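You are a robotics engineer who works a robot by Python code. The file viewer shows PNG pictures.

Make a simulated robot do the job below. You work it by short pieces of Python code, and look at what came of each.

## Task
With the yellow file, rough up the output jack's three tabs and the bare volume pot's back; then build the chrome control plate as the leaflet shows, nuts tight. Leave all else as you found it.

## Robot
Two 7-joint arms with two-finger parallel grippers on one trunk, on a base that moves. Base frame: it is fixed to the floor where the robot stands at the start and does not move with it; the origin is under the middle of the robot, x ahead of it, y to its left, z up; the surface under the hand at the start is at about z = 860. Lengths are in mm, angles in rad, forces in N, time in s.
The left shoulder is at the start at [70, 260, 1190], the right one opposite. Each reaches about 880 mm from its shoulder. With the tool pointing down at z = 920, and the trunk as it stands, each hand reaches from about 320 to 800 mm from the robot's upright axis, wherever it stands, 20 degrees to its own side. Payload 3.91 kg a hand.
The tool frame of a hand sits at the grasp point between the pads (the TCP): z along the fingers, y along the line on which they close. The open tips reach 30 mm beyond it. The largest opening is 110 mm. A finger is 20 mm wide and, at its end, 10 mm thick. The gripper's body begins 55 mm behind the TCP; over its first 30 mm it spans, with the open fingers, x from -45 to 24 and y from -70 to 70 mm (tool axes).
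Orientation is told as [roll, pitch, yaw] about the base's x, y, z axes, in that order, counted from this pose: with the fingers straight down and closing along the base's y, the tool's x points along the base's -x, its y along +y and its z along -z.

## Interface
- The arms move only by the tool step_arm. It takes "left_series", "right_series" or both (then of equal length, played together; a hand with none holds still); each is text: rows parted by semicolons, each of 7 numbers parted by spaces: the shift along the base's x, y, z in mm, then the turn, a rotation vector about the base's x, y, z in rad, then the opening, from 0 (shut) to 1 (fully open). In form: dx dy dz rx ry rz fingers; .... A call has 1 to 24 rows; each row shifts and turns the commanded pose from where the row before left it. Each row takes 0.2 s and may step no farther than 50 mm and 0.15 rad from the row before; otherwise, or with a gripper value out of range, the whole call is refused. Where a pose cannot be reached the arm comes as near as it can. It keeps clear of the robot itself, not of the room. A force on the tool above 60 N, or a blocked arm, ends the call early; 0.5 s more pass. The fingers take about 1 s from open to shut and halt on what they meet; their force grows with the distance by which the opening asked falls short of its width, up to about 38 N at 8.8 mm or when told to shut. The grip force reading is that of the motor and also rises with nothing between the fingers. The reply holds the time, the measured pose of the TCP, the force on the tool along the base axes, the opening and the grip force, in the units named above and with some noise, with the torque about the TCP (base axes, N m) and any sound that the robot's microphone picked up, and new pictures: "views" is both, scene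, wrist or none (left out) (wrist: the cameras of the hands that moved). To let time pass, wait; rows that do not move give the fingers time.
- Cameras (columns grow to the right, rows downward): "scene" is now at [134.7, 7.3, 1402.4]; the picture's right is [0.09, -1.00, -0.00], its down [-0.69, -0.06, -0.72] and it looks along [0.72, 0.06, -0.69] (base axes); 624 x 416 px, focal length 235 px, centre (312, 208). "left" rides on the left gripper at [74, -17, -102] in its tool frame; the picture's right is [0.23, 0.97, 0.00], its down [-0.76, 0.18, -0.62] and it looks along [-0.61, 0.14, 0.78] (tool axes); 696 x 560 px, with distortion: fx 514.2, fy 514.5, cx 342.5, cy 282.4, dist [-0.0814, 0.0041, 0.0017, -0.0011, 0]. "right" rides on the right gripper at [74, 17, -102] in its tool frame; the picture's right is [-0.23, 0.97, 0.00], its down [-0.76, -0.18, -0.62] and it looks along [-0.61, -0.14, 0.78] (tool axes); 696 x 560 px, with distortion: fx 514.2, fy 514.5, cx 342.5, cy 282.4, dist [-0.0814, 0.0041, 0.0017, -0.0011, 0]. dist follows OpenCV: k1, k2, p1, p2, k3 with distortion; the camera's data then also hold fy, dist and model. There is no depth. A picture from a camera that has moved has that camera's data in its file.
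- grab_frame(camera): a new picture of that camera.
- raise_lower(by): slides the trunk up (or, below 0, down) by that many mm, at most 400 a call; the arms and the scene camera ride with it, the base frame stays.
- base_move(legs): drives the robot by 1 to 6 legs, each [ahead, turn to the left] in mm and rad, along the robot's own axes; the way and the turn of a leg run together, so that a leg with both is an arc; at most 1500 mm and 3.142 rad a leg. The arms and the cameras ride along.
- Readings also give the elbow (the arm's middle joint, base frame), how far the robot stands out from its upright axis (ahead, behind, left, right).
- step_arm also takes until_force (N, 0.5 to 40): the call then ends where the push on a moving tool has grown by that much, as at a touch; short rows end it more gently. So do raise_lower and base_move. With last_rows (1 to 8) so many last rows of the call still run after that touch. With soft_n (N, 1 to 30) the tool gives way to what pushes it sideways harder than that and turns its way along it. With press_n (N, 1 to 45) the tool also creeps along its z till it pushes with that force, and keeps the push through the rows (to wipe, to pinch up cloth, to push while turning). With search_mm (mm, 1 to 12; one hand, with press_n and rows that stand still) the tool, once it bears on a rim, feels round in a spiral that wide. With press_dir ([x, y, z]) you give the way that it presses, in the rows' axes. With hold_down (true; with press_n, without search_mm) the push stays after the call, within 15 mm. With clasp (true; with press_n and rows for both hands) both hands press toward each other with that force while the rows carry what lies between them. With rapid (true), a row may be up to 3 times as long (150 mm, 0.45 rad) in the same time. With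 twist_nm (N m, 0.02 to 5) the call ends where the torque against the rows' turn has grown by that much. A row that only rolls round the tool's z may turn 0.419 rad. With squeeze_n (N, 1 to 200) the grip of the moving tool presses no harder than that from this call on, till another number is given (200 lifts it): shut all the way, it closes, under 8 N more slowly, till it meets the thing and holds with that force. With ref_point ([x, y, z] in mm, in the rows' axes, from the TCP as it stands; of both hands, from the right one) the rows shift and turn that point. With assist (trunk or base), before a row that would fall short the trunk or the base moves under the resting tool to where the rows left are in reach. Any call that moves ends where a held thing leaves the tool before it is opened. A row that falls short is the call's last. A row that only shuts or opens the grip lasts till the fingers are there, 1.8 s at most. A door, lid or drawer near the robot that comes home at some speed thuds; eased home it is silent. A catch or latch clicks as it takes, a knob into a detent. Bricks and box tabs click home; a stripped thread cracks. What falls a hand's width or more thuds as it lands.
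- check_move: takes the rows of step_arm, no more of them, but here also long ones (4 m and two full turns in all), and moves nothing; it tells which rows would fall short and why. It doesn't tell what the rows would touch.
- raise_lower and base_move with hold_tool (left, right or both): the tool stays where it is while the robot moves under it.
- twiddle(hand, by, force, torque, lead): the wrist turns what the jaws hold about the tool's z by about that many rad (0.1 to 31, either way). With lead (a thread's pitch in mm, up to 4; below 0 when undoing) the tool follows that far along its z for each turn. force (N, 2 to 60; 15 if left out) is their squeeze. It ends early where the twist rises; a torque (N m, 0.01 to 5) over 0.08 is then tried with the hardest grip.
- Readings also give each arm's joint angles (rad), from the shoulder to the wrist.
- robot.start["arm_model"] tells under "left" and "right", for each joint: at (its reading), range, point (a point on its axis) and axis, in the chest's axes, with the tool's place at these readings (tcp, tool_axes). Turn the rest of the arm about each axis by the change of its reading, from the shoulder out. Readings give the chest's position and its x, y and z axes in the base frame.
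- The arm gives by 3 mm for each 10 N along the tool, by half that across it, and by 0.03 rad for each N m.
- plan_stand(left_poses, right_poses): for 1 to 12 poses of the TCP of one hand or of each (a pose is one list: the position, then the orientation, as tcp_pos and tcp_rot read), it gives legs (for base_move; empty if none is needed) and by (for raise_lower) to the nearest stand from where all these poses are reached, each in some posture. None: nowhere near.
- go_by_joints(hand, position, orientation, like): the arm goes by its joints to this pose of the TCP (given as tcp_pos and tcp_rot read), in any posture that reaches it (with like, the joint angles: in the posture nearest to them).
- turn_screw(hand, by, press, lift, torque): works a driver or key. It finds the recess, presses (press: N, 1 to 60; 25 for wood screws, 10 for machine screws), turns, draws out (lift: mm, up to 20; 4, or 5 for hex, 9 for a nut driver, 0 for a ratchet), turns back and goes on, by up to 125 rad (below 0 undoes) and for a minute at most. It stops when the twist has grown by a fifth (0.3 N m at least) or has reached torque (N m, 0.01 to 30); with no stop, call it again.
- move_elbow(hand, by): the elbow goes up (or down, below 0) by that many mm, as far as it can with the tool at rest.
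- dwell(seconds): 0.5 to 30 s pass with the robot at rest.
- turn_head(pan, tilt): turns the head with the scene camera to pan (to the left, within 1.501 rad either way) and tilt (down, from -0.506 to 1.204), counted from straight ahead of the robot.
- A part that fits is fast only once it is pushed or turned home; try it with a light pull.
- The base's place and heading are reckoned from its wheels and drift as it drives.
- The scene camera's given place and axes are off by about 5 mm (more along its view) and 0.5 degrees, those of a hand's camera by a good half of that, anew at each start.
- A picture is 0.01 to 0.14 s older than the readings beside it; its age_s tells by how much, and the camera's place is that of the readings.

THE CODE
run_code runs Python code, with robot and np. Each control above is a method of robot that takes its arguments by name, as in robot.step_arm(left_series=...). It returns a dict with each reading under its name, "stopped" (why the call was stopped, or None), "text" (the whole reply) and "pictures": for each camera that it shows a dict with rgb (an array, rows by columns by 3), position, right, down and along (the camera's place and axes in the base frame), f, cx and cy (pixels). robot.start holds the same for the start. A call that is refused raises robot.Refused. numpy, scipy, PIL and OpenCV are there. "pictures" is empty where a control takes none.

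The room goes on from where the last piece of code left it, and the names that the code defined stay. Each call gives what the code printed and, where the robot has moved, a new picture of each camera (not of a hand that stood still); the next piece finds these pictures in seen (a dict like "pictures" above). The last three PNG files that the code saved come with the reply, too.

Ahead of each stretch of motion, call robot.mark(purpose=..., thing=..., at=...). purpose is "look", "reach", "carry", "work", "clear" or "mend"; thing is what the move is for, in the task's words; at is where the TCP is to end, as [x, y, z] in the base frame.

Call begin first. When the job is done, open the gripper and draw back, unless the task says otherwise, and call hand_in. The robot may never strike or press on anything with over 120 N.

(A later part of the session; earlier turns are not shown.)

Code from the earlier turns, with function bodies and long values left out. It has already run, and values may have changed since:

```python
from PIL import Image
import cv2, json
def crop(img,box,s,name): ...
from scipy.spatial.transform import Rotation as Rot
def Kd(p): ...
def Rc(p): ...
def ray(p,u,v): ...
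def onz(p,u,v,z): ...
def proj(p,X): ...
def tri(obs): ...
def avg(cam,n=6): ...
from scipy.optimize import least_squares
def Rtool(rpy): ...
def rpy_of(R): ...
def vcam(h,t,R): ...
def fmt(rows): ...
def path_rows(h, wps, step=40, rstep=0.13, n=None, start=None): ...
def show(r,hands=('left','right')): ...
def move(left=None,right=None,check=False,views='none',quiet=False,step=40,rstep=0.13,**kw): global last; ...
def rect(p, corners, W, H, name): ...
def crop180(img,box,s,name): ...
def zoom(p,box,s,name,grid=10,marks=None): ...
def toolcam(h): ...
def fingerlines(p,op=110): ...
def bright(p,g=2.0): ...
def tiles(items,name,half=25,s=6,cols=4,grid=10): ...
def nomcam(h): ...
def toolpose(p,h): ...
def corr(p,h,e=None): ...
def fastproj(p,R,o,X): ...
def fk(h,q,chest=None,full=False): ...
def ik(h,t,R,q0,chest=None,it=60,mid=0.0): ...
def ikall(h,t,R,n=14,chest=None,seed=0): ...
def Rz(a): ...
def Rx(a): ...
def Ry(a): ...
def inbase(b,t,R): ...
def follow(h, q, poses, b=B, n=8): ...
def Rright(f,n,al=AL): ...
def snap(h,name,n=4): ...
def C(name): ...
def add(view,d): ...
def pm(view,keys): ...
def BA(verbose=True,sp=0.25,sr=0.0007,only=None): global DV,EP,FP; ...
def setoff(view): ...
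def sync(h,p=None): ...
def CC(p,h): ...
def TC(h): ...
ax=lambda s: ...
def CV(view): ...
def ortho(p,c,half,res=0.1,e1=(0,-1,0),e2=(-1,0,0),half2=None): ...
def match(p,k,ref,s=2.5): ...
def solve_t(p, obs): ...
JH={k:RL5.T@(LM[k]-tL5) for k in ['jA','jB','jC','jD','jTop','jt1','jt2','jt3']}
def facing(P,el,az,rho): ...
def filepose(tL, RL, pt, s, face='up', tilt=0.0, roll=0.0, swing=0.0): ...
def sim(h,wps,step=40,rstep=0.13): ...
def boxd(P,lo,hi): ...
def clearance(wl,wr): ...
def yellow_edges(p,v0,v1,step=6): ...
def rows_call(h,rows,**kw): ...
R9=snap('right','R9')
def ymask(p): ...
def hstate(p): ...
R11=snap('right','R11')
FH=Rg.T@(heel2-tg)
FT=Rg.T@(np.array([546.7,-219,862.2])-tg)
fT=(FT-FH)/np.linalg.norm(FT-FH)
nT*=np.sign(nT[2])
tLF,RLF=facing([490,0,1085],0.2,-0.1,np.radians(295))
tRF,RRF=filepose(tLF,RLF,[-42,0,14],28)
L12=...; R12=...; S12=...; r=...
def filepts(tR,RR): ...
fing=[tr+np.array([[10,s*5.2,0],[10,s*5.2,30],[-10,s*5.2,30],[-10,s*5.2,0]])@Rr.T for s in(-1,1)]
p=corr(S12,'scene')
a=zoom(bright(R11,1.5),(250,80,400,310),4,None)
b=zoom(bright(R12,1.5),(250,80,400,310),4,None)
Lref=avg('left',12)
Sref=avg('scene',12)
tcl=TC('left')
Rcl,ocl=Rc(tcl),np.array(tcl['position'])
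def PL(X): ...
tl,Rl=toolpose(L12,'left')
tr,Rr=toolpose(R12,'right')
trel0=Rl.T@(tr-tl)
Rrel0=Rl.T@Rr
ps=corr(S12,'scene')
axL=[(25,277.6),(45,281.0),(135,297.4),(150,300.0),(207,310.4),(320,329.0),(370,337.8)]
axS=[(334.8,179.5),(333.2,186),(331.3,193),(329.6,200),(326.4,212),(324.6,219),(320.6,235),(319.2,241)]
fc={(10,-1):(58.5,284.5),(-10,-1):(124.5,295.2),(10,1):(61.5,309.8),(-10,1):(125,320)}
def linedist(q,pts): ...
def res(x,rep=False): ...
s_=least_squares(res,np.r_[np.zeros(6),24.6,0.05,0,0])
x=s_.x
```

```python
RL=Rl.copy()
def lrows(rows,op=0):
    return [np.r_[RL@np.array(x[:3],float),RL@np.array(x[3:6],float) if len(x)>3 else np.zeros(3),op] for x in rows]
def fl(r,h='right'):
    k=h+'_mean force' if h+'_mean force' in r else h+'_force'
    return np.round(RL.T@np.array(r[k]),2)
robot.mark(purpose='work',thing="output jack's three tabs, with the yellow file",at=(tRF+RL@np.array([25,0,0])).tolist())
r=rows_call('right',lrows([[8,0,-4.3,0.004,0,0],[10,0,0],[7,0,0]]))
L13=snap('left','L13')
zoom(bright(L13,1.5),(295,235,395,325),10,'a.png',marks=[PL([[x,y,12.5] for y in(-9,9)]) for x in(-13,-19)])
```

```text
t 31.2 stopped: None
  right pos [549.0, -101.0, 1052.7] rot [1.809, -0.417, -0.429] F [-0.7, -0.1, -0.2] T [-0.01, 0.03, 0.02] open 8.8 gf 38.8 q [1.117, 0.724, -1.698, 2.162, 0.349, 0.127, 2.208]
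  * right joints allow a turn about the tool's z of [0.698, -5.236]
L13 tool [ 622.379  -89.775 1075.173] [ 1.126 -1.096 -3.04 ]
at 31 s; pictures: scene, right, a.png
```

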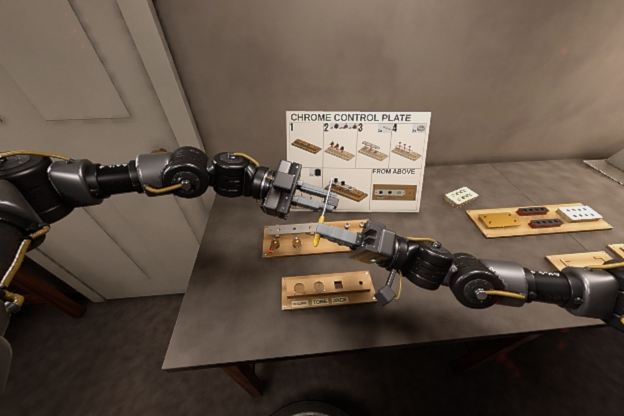

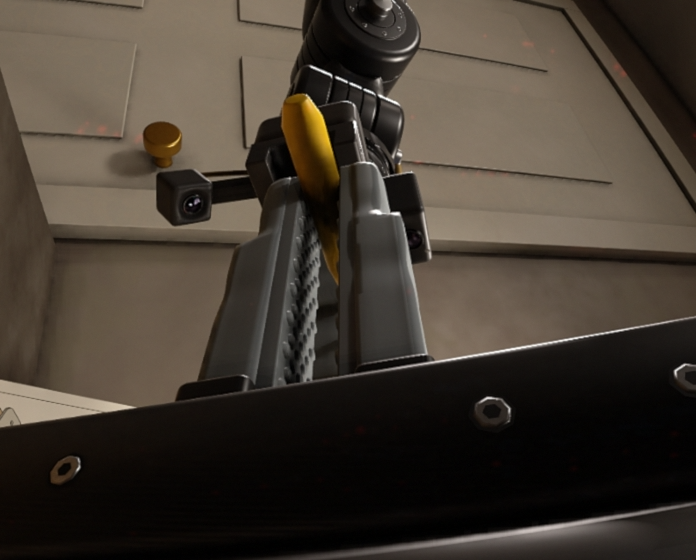

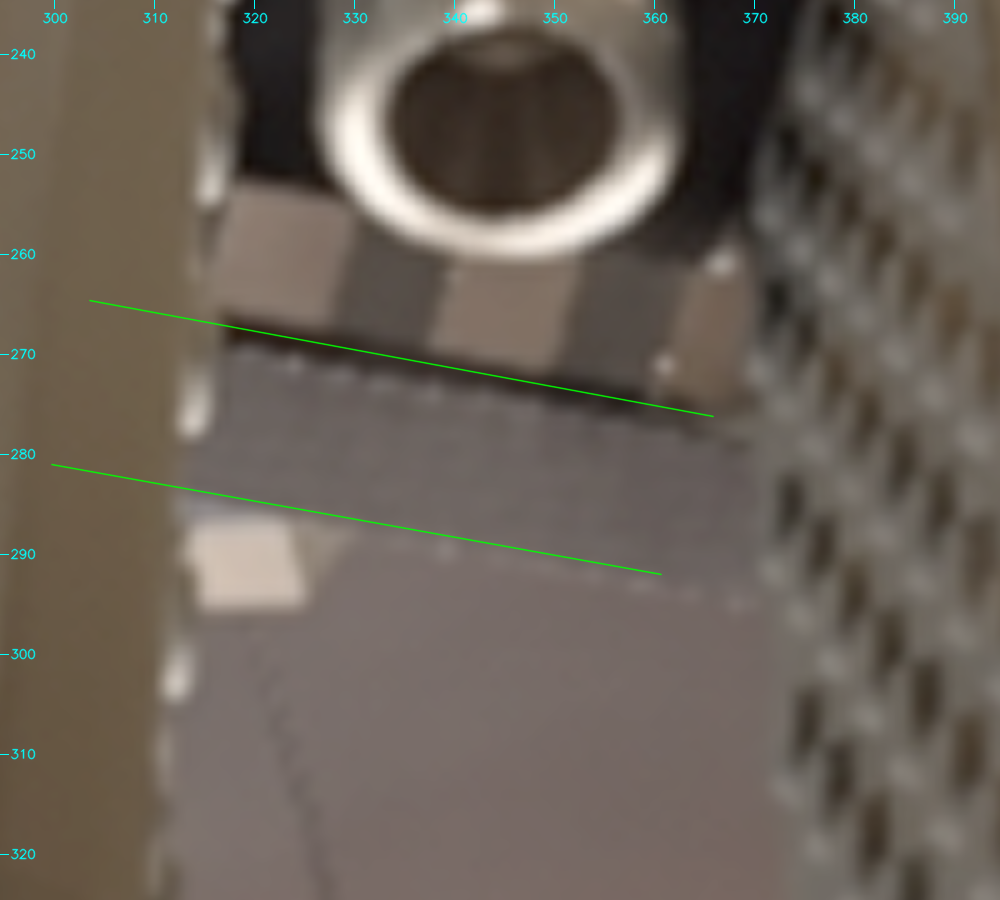

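```python
r=rows_call('right',lrows([[0.6,0,1.5]]+[[0,0,0.7]]*10),until_force=2.0)
print(fl(r),fl(r,'left'))
L14=snap('left','L14');R14=snap('right','R14');print(hstate(R14))
zoom(bright(L14,1.5),(295,235,395,325),10,'a.png',marks=[PL([[x,y,15.9] for y in(-9,9)]) for x in(-13,-19)])
```

```text
t 33.9 stopped: stopped in row 11 (right hand): the force on the tool changed by as much as was asked; the commanded pose now lies on the row's line, as far along as the tool got
  right pos [545.6, -105.8, 1051.6] rot [1.804, -0.417, -0.426] F [0.3, 0.6, 0.6] T [-0.04, 0.0, 0.07] open 8.8 gf 38.6 q [1.112, 0.738, -1.696, 2.164, 0.346, 0.14, 2.206]
  * right joints allow a turn about the tool's z of [0.698, -5.236]
  * stopped in row 11 (right hand) the force on the tool changed by as much as was asked; the commanded pose now lies on the row's line, as far along as the tool got
[-0.37  0.29 -0.77] [-0.6  -0.14  1.41]
L14 tool [ 622.053  -89.986 1075.126] [ 1.125 -1.095 -3.04 ]
R14 tool [ 546.278 -106.972 1050.664] [ 1.803 -0.419 -0.425]
[ 93.18 284.62 273.23]
at 34 s; pictures: scene, right, a.png
```

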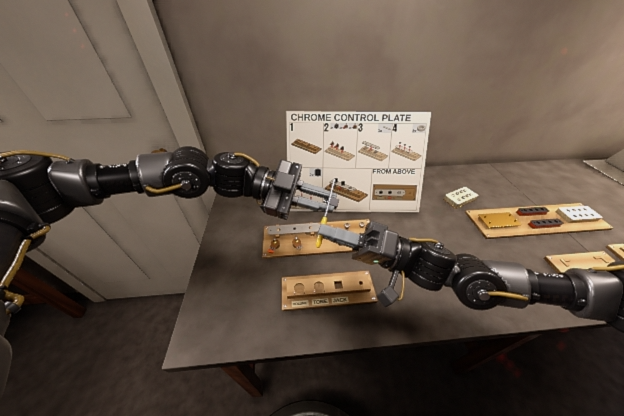

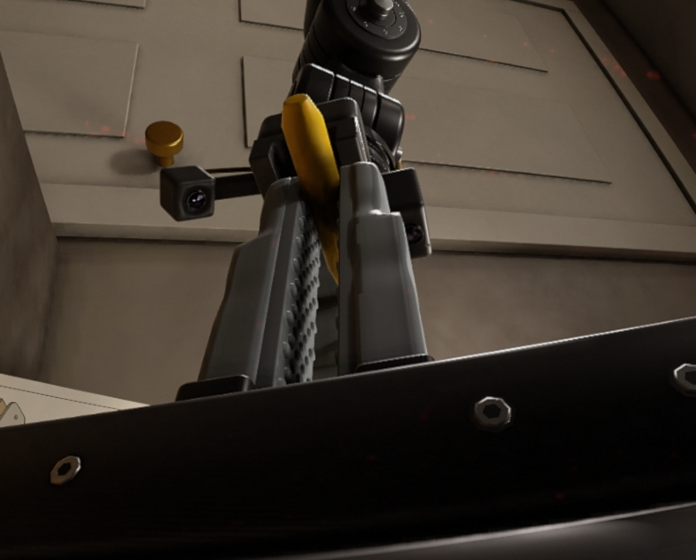

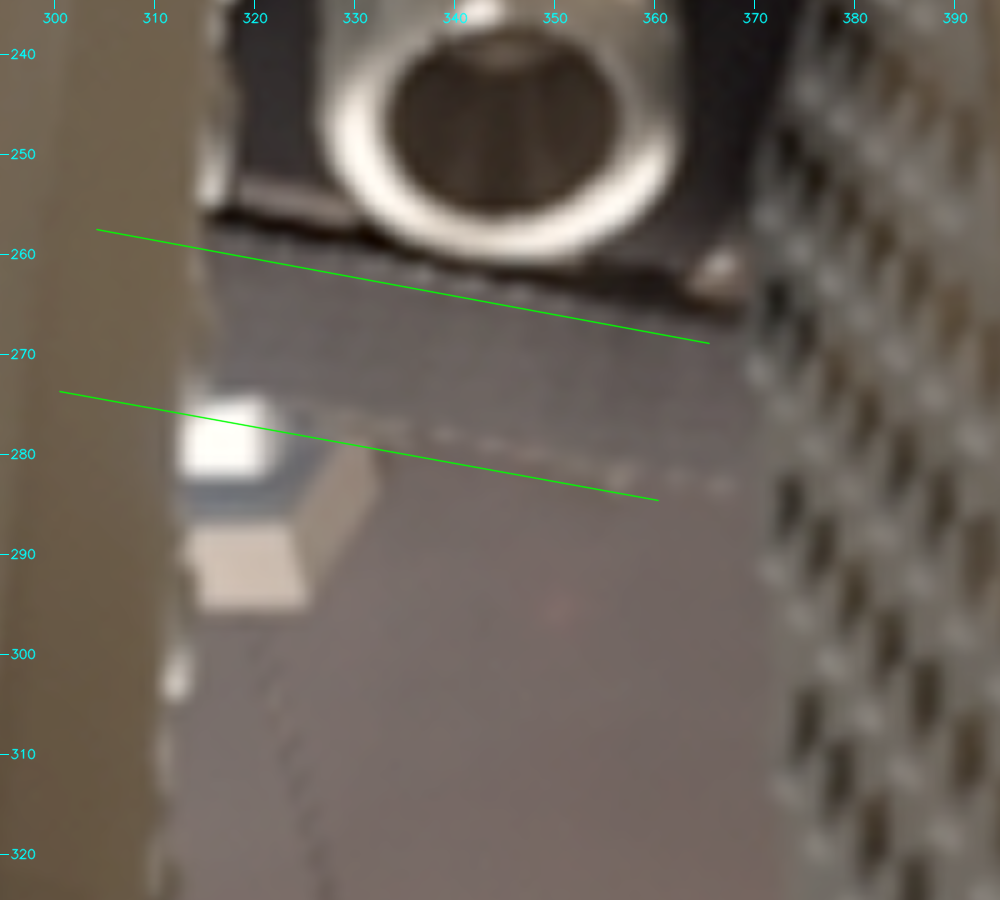

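```python
def hcmp(ps,name='a.png'):
    top=np.hstack([zoom(bright(p,1.5),(275,85,325,135),7,None,grid=5) for p in ps])
    bot=np.hstack([zoom(bright(p,1.8),(305,245,355,295),7,None,grid=5) for p in ps])
    Image.fromarray(np.vstack([top,bot])).save(name)
hcmp([R9,R11,R12,R14])
zoom(bright(L14,1.3),(0,170,240,290),6,'b.png')
```

```text
at 34 s; pictures: a.png, b.png
```

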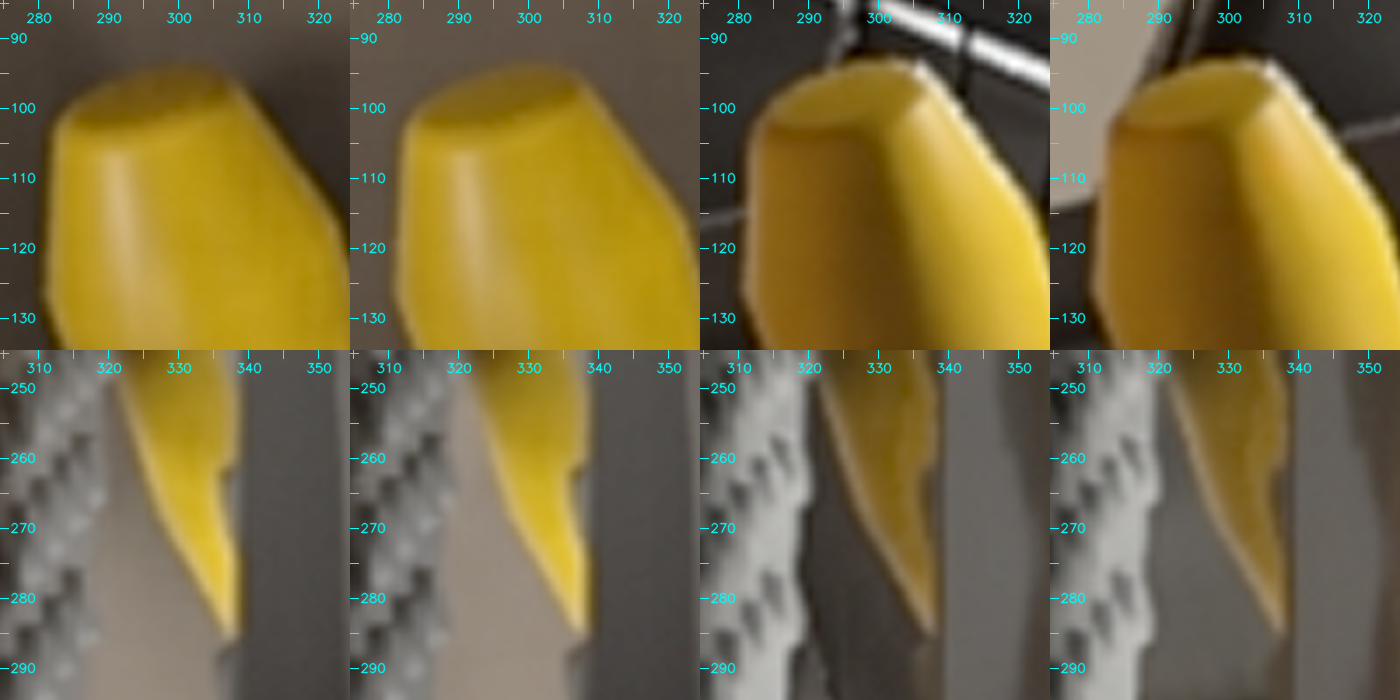

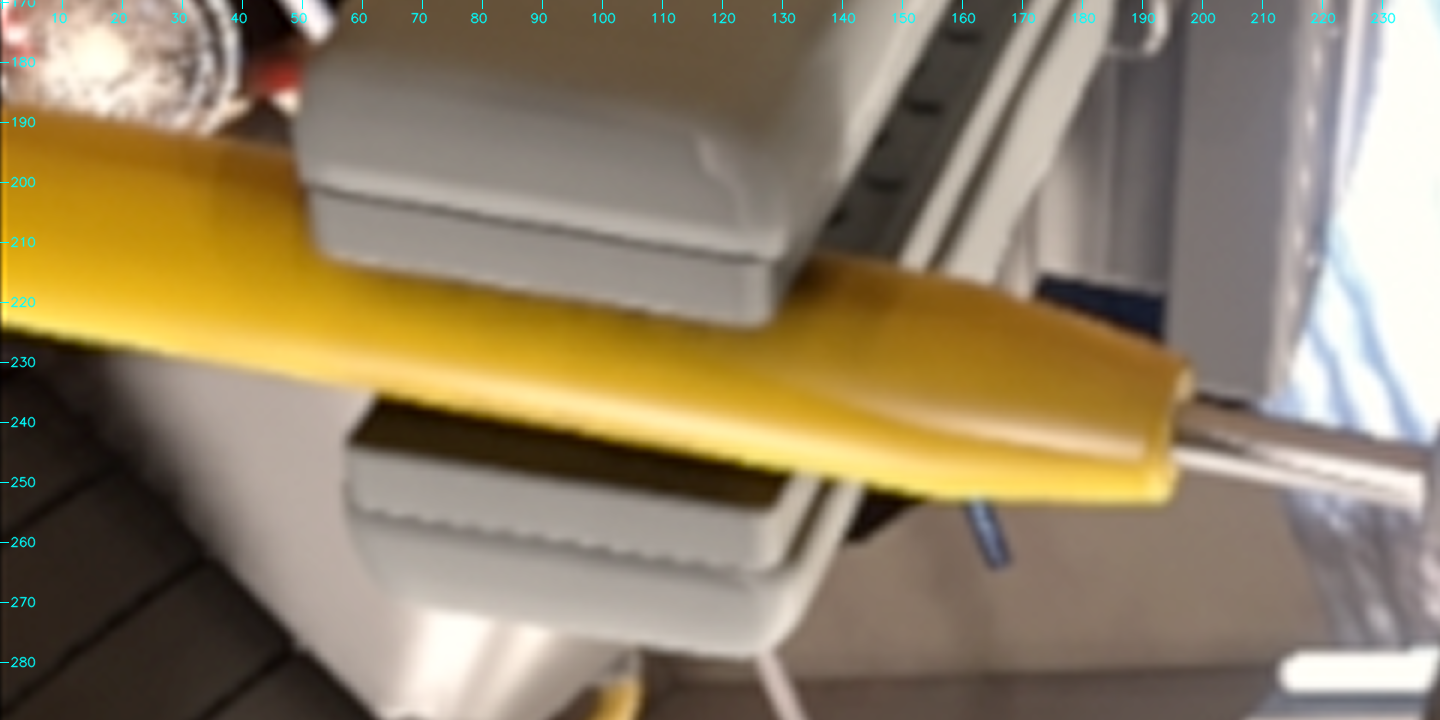

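```python
zL=RL[:,2]
rows=[[-0.4,0,0],[0,-8,0],[0,-8,0]]
for i in range(7):
    sg=1 if i%2==0 else -1
    rows+=[[0,sg*32/3,0]]*3
r=rows_call('right',lrows(rows),press_n=3,press_dir=zL.tolist())
print(fl(r),fl(r,'left'));print(r['text'][-400:])
L15=snap('left','L15');R15=snap('right','R15')
hcmp([R14,R15],'b.png')
zoom(bright(L15,1.5),(295,235,395,325),10,'a.png',marks=[PL([[x,y,15.9] for y in(-9,9)]) for x in(-13,-19)])
```

```text
t 39.1 stopped: None
  right pos [557.6, -116.8, 1056.5] rot [1.802, -0.42, -0.422] F [0.5, 3.5, 0.3] T [-0.1, 0.01, 0.11] open 8.8 gf 38.0 q [1.094, 0.756, -1.62, 2.133, 0.286, 0.18, 2.243]
  * right joints allow a turn about the tool's z of [0.698, -5.236]
[ 0.13 -0.67 -3.48] [0.92 1.86 3.74]
8, 2.243]
right_elbow: [357.8, -566.5, 1051.0]
right joints allow a turn about the tool's z of: [0.698, -5.236]
trunk travel left (down, up): [-699.0, 241.0]
robot x, y, heading: [129.2, -10.0, -0.198]
stands out: [569.0, 284.0, 547.0, 564.0]
chest position: [130.6, -13.3, 1189.2]
chest axes: [[0.9802, -0.1979, -0.0003], [0.1979, 0.9802, 0.0], [0.0003, -0.0001, 1.0]]
head pan, tilt: [0.089, 0.768]
L15 tool [ 622.379  -91.046 1076.216] [ 1.121 -1.097 -3.035]
R15 tool [ 558.205 -117.521 1057.188] [ 1.802 -0.419 -0.42 ]
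at 39 s; pictures: scene, right, b.png, a.png
```

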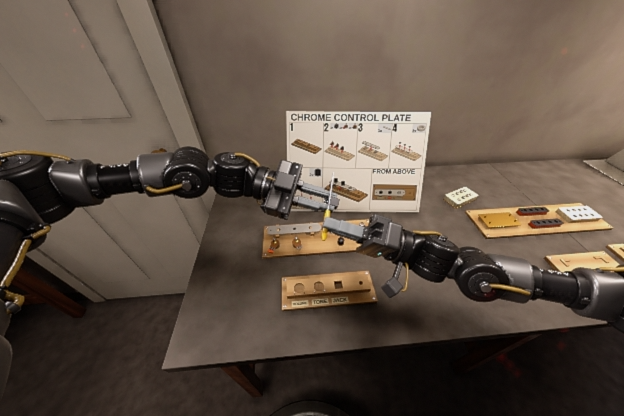

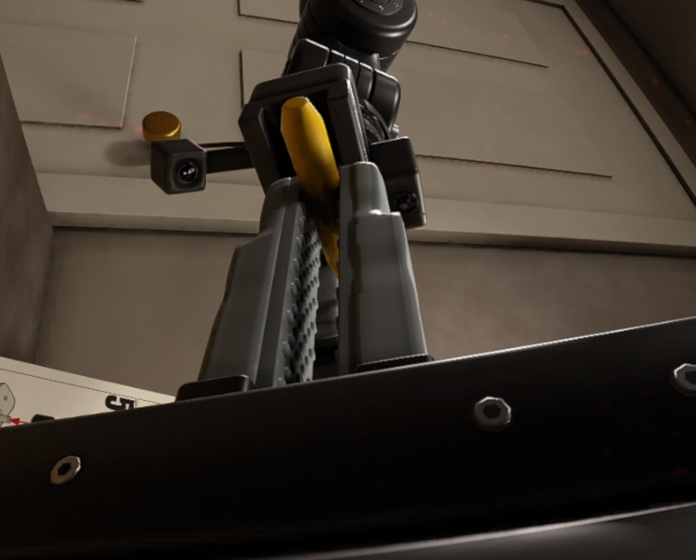

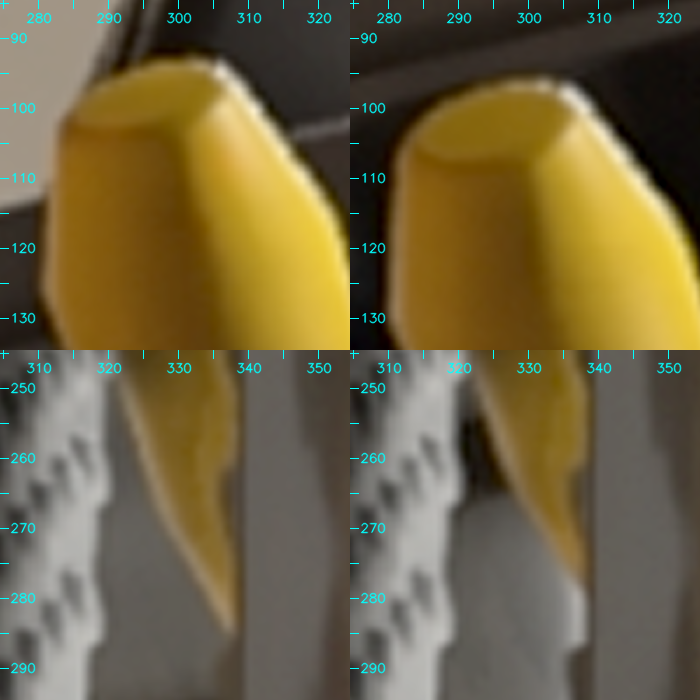

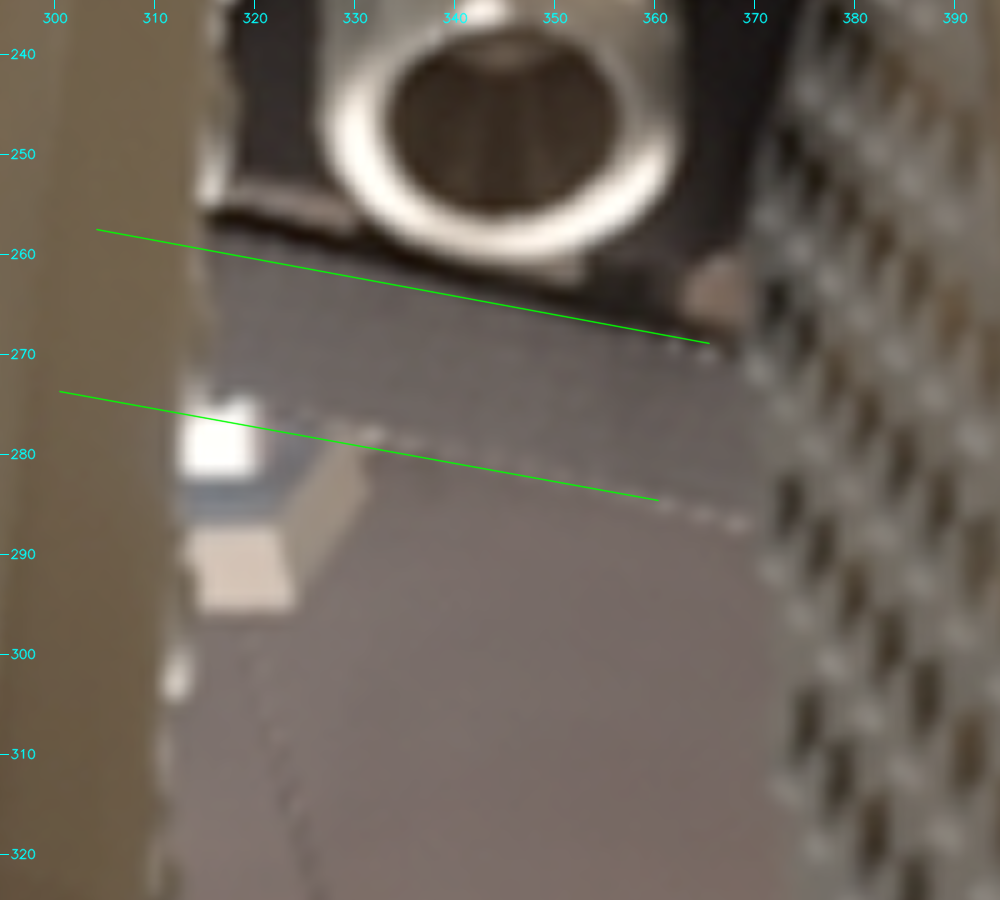

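```python
zoom(bright(L15,1.3),(20,170,260,300),6,'a.png')
S15=snap('scene','S15',8)
zoom(S15,(300,165,360,250),12,'b.png',grid=5)
```

```text
at 39 s; pictures: a.png, b.png
```

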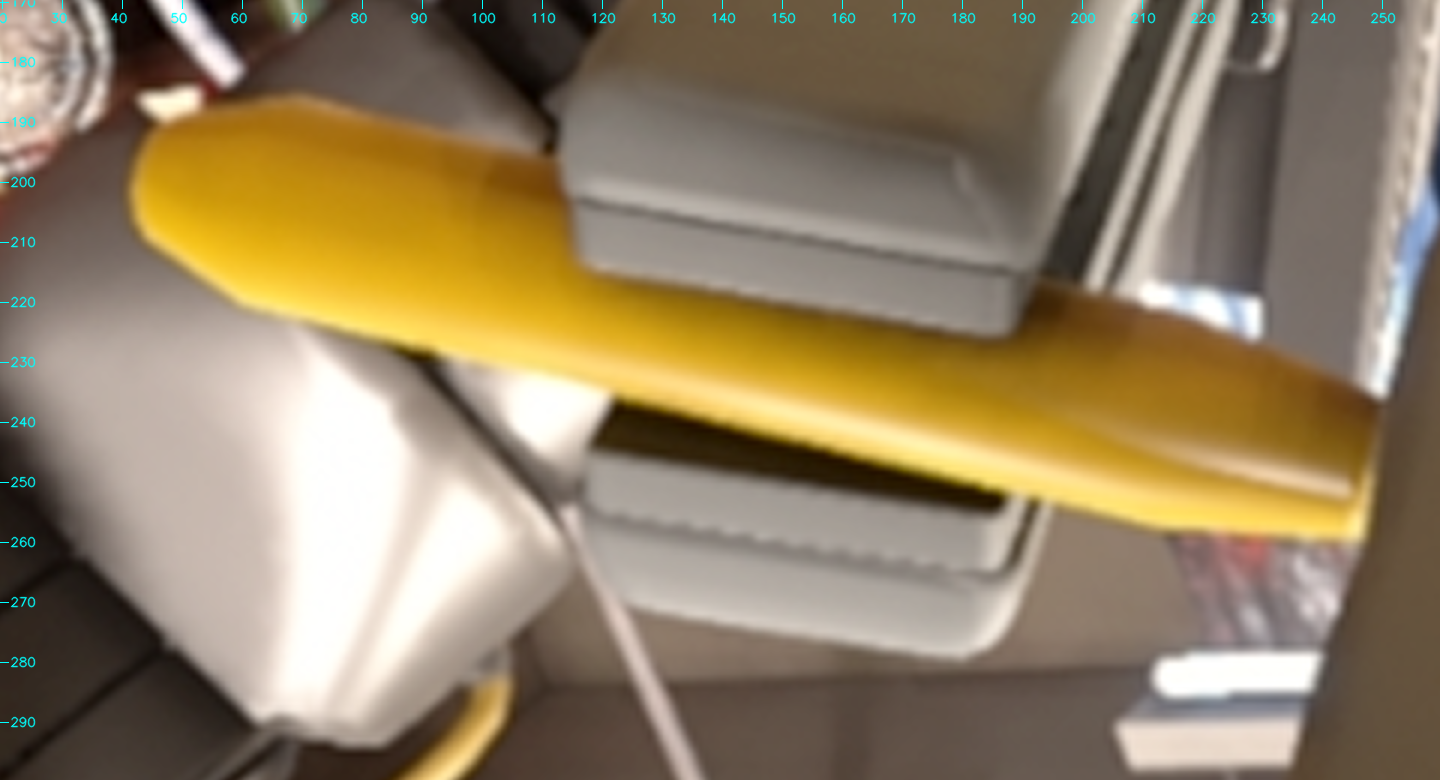

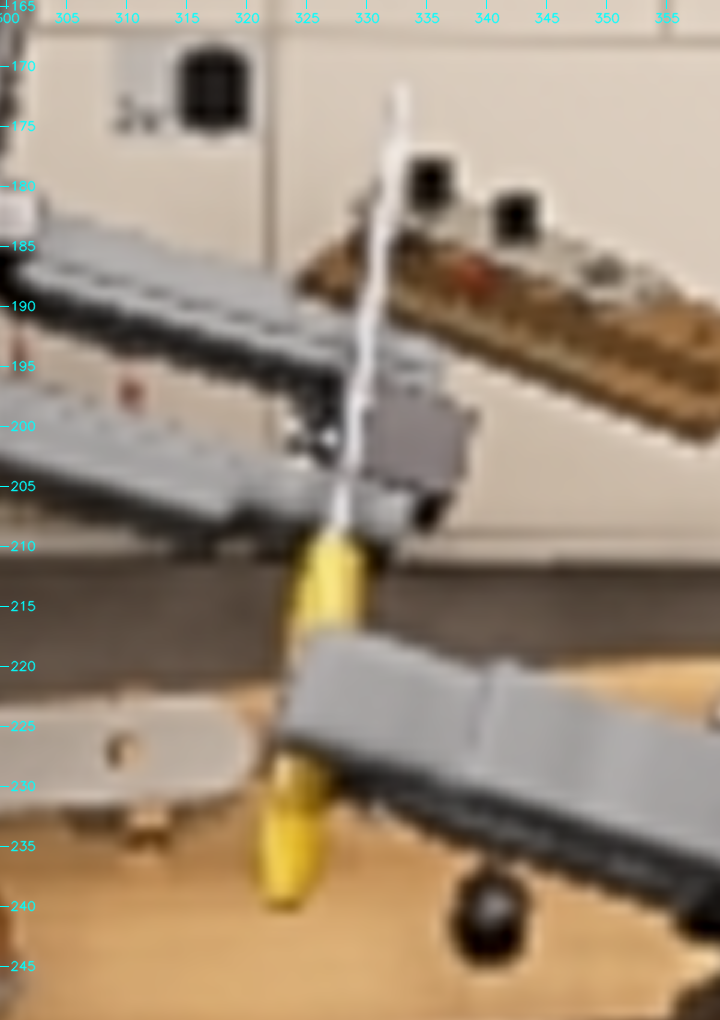

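```python
def filefit(Lv,Rv,axL,axS,Sv,fc,verbose=True):
    tl,Rl=toolpose(Lv,'left');tr,Rr=toolpose(Rv,'right'); trel0=Rl.T@(tr-tl); Rrel0=Rl.T@Rr; ps=corr(Sv,'scene')
    def res(x,rep=False):
        t=trel0+x[:3]; R=cv2.Rodrigues(x[3:6])[0]@Rrel0
        s=np.linspace(-40,115,32); A=np.stack([-s,x[8]*s,x[6]+x[7]*s],1)@R.T+t
        e1=linedist(PL(A),axL); e2=linedist(proj(ps,tl+A@Rl.T),axS)-x[9] if len(axS) else np.zeros(0)
        e3=np.array([PL(t+R@np.array([k[0]*0.976,k[1]*(4.4+0.84),29.9]))[0]-v for k,v in fc.items()])
        if rep: print(e1,e2,e3.ravel()); print('axis in left frame',A[[0,15,31]].round(2).tolist()); return t,R,A
        return np.r_[e1/0.3,e2/0.25,e3.ravel()/0.7,x[:3]/1.2,x[3:6]/0.002,(x[6]-24.8)/1.0,x[8]/0.002,x[9]/0.5]
    s_=least_squares(res,np.r_[np.zeros(6),24.6,0.05,0,0]);x=s_.x;t,R,A=res(x,True);print('z0,slope',x[6:9],np.sqrt(np.diag(np.linalg.inv(s_.jac.T@s_.jac)))[6:8])
    return x,t,R,A
x,trel,Rrel,A=filefit(L15,R15,[(80,(187.6+224.8)/2),(100,(192.2+230.0)/2),(198,(216.8+253.6)/2),(208,(219.3+256.2)/2),(322,(256.5+276.3)/2),(362,(265.2+285.4)/2)],
  [(332.3,177),(331.0,186),(329.8,194),(328.8,201),(326.6,213),(323.8,233)],S15,{(10,-1):(116.5,214.8),(-10,-1):(187.8,226.6),(10,1):(116.8,244.2),(-10,1):(186.5,255.7)})
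tilt=-np.arctan2(A[31,2]-A[0,2],A[31,1]-A[0,1]); print('tilt to undo',tilt,trel)
piv=np.array([-16,-7.5,17.9])
r=rows_call('right',lrows([[0,0,-4.5,tilt/2,0,0],[-7,3,-0.5,tilt/2,0,0],[-7,5,0,0,0,0]]),ref_point=(RL@(piv-trel)).tolist())
L16=snap('left','L16',10);R16=snap('right','R16')
a=zoom(bright(Lref,1.5),(305,245,380,300),9,None);b=zoom(bright(L16,1.5),(305,245,380,300),9,None)
Image.fromarray(np.hstack([a,b])).save('a.png'); hcmp([R14,R15,R16],'b.png')
```

```text
[-0.161 -0.133 -0.011  0.081  0.604 -0.378] [ 0.153  0.161  0.124  0.142 -0.309 -0.202] [-0.451 -0.867  0.195 -0.364  0.552  0.597 -0.236  0.48 ]
axis in left frame [[-15.62, -92.21, 25.94], [-16.0, -16.98, 18.94], [-16.4, 63.25, 11.47]]
z0,slope [24.513  0.121  0.002] [0.175 0.004]
tilt to undo 0.09285445882039073 [-15.811 -52.773  46.712]
t 40.1 stopped: None
  right pos [557.5, -112.2, 1074.0] rot [1.844, -0.394, -0.528] F [-0.1, -0.4, -1.0] T [-0.02, 0.0, -0.01] open 8.8 gf 37.3 q [1.058, 0.738, -1.588, 2.196, 0.34, 0.049, 2.208]
  * right joints allow a turn about the tool's z of [0.698, -5.236]
L16 tool [ 622.002  -90.412 1076.235] [ 1.123 -1.097 -3.04 ]
R16 tool [ 558.53  -114.279 1072.657] [ 1.842 -0.394 -0.526]
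at 40 s; pictures: scene, right, a.png, b.png
```

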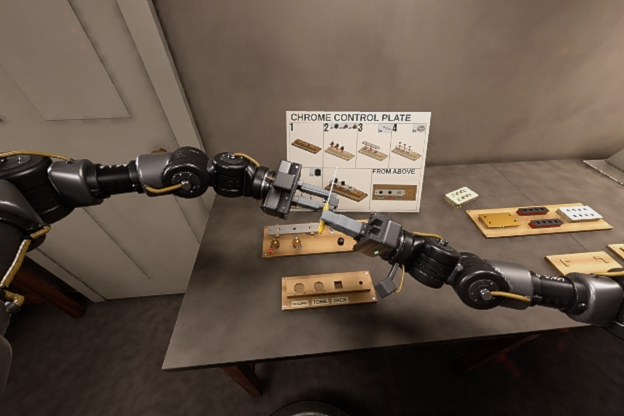

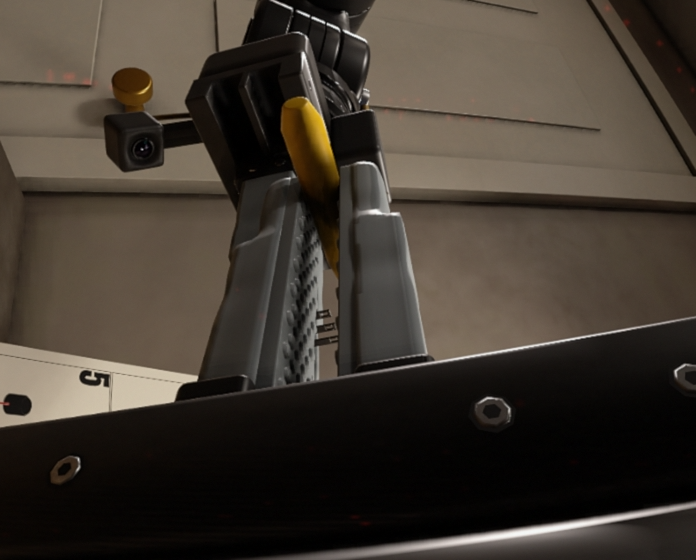

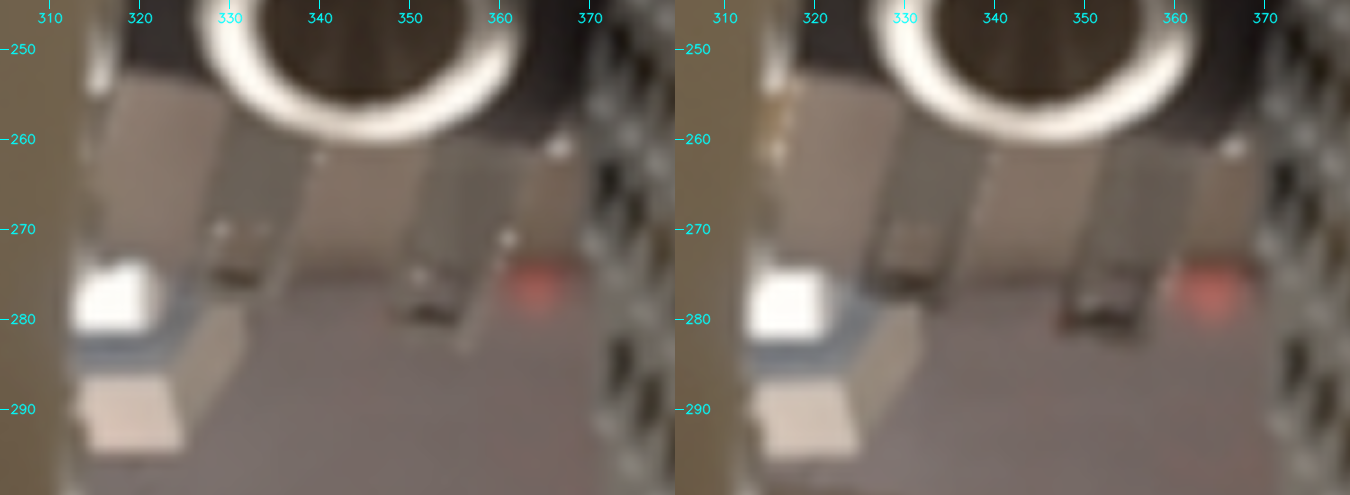

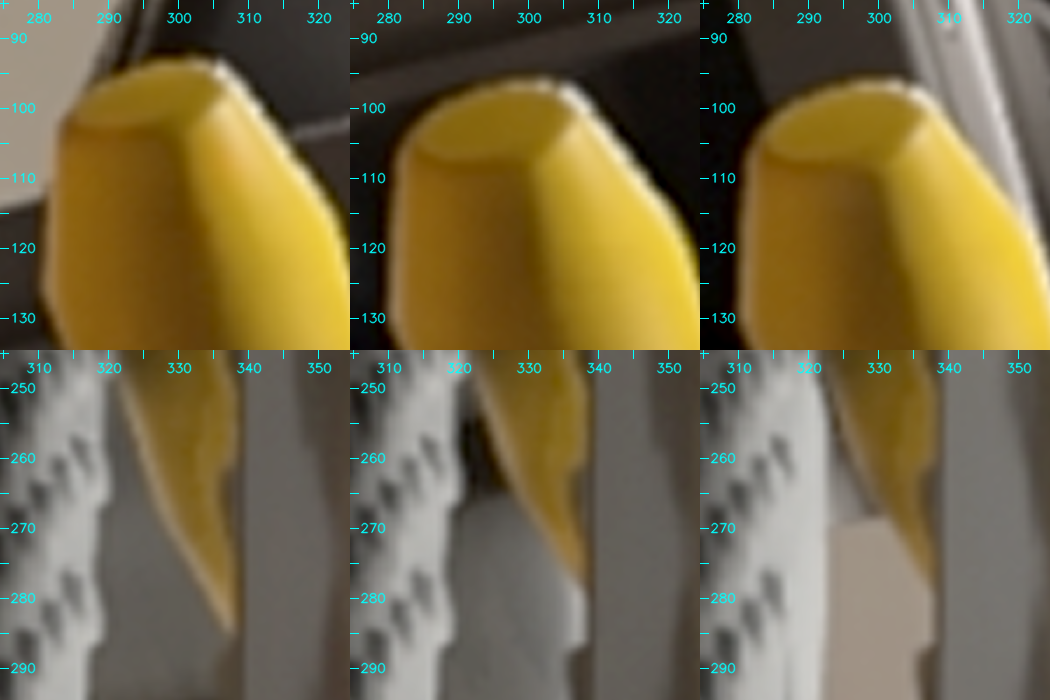

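```python
R16=snap('right','R16',12)
zoom(bright(R16,1.8),(305,300,350,355),16,'a.png',grid=5)
a=zoom(Lref,(305,245,370,290),11,None);b=zoom(L16,(305,245,370,290),11,None)
Image.fromarray(np.clip(np.hstack([a,b]).astype(float)*2.2,0,255).astype(np.uint8)).save('b.png')
def tabcols(p):
    im=p['rgb'].astype(float)
    return [im[256:262,314:317].mean((0,1)).round(0).tolist(),im[262:267,331:336].mean((0,1)).round(0).tolist(),im[265:271,353:358].mean((0,1)).round(0).tolist()]
print(tabcols(Lref),tabcols(L16))
```

```text
R16 tool [ 558.53  -114.279 1072.657] [ 1.842 -0.394 -0.526]
[[86.0, 73.0, 60.0], [69.0, 60.0, 51.0], [67.0, 58.0, 49.0]] [[112.0, 90.0, 66.0], [70.0, 61.0, 52.0], [65.0, 56.0, 48.0]]
at 40 s; pictures: a.png, b.png
```

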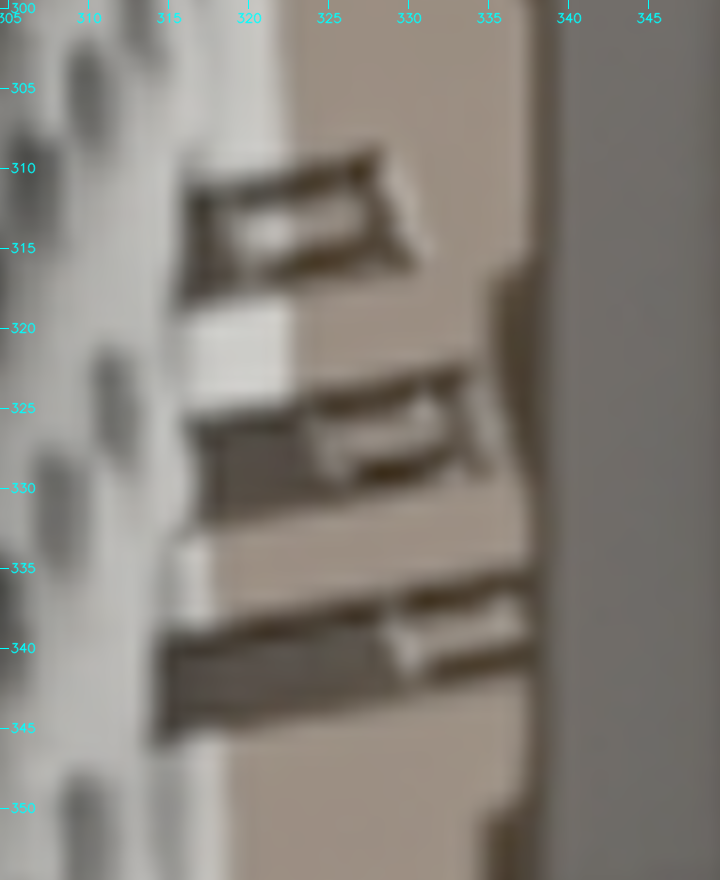

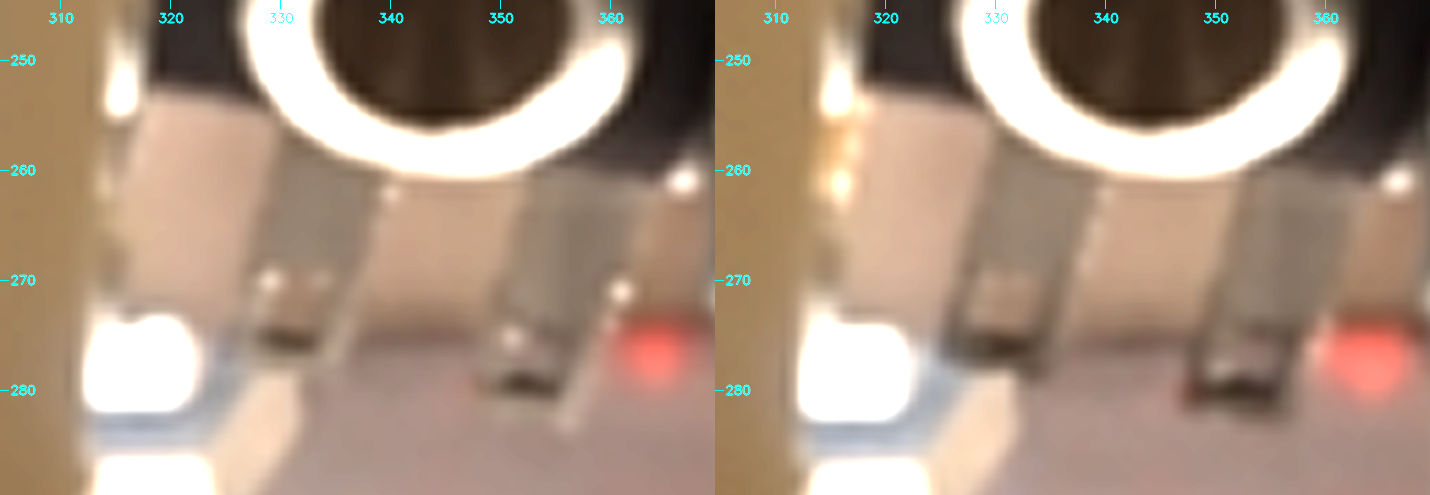

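```python
r=rows_call('right',lrows([[2,-10,0],[6,-7,0.5],[6.2,-2,1.0]]))
L17=snap('left','L17',8);R17=snap('right','R17');S17=snap('scene','S17',8)
zoom(bright(L17,1.3),(0,170,260,300),5.5,'a.png')
zoom(bright(L17,1.5),(305,250,380,300),13,'b.png',grid=5)
zoom(S17,(300,165,360,250),12,'c.png',grid=5)
```

```text
t 41.2 stopped: None
  right pos [548.6, -105.9, 1052.0] rot [1.846, -0.394, -0.527] F [0.1, -0.1, 0.9] T [0.0, 0.01, -0.02] open 8.8 gf 38.2 q [1.002, 0.726, -1.604, 2.19, 0.356, 0.063, 2.145]
  * right joints allow a turn about the tool's z of [0.873, -5.061]
L17 tool [ 621.877  -90.502 1076.332] [ 1.123 -1.097 -3.041]
R17 tool [ 549.094 -106.89  1052.055] [ 1.845 -0.397 -0.527]
at 41 s; pictures: scene, right, a.png, b.png, c.png
```

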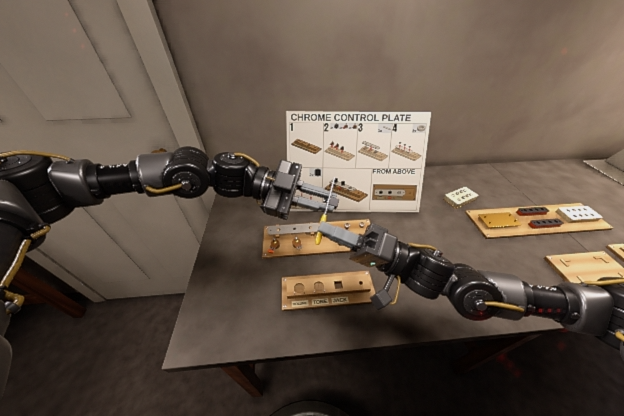

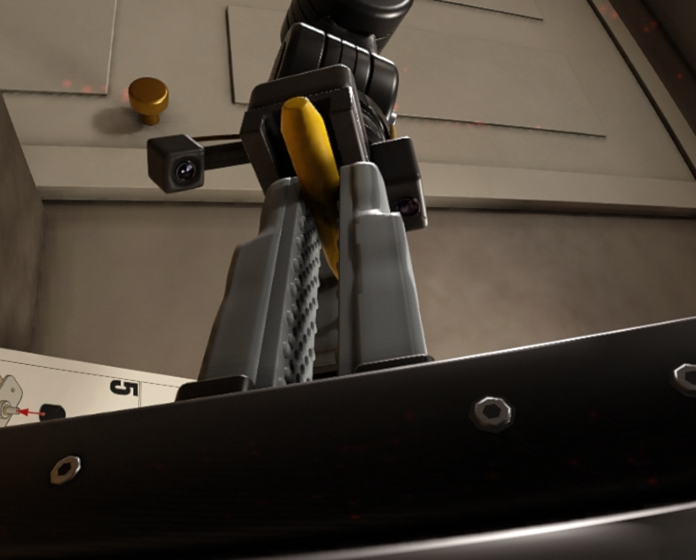

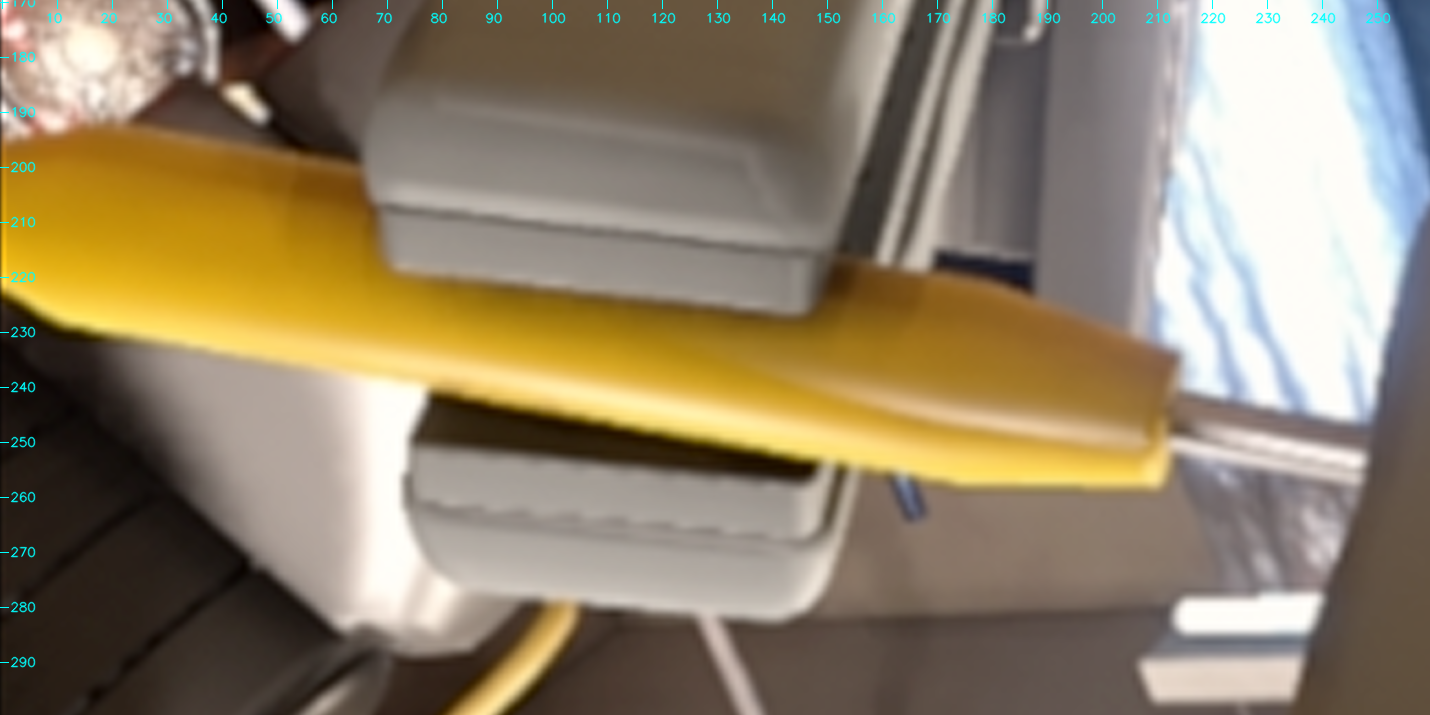

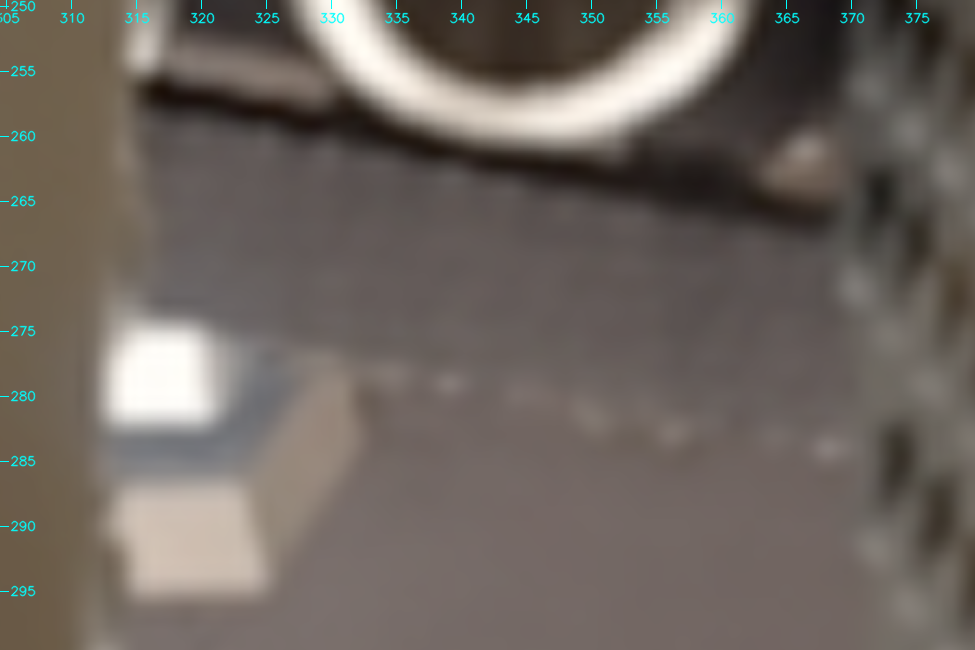

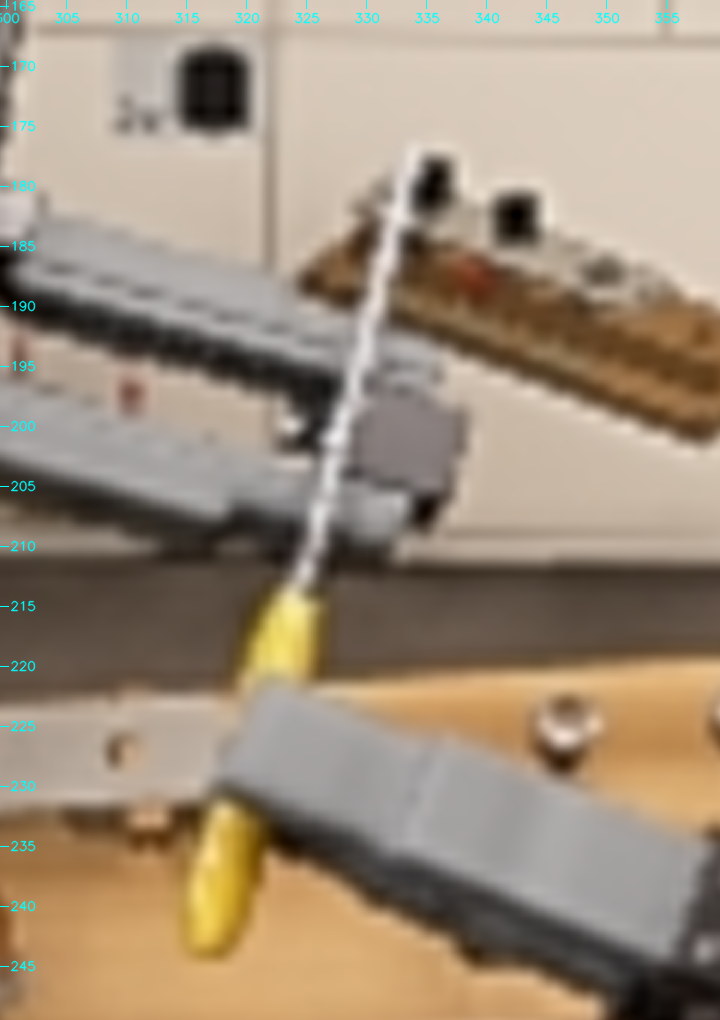

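```python
x,trel,Rrel,A=filefit(L17,R17,[(30,(193.5+231.5)/2),(55,(197.8+236.0)/2),(155,(216.5+254.8)/2),(168,(219.2+257.2)/2),(230,(243.8+254.7)/2),(322,(256.7+275.7)/2),(366,(265.0+283.7)/2)],
  [(333.4,179.5),(331.4,186),(329.3,194),(327.4,202),(325.0,211),(323.0,218),(318.4,236)],S17,{(10,-1):(70.5,219.0),(-10,-1):(146.5,227.3),(10,1):(74.5,249.5),(-10,1):(147.5,257.3)})
print('tilt',np.arctan2(A[31,2]-A[0,2],A[31,1]-A[0,1]),'swing',np.arctan2(A[31,0]-A[0,0],A[31,1]-A[0,1]),trel,Rot.from_matrix(Rrel).as_euler('xyz'))
for Lv,Rv in ((L12,R12),(L14,R14),(L15,R15),(L16,R16),(L17,R17)):
    tl,Rl=toolpose(Lv,'left');tr,Rr=toolpose(Rv,'right'); M=Rl.T@Rr; print(np.round(-M[:,0],4),np.round(M[:,1],4),Rl.T@(tr-tl))
```

```text
[-0.156 -0.283  0.218  0.381  0.025 -0.07  -0.119] [ 0.228 -0.07  -0.087  0.09   0.035 -0.137 -0.054] [-0.004 -0.792  0.821 -0.407 -0.617  0.599 -0.185  0.417]
axis in left frame [[-15.11, -102.63, 16.27], [-15.47, -27.09, 16.66], [-15.86, 53.48, 17.07]]
z0,slope [24.817  0.121  0.001] [0.167 0.004]
tilt 0.005120961954117534 swing -0.0048434242704141536 [-15.228 -65.443  41.099] [ 3.139  0.125 -1.567]
[-0.002  0.999  0.034] [-1.    -0.002  0.001] [-40.327 -70.44   41.084]
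[-0.     1.     0.032] [-1. -0.  0.] [-13.544 -68.009  42.662]
[-0.001  1.     0.028] [-1.    -0.001 -0.   ] [-13.485 -52.749  47.085]
[-0.     0.992  0.125] [-1.    -0.     0.001] [-26.714 -46.569  41.578]
[-0.003  0.992  0.125] [-1.    -0.004  0.002] [-12.175 -65.523  41.399]
at 41 s; pictures: none, as the robot has not moved
```

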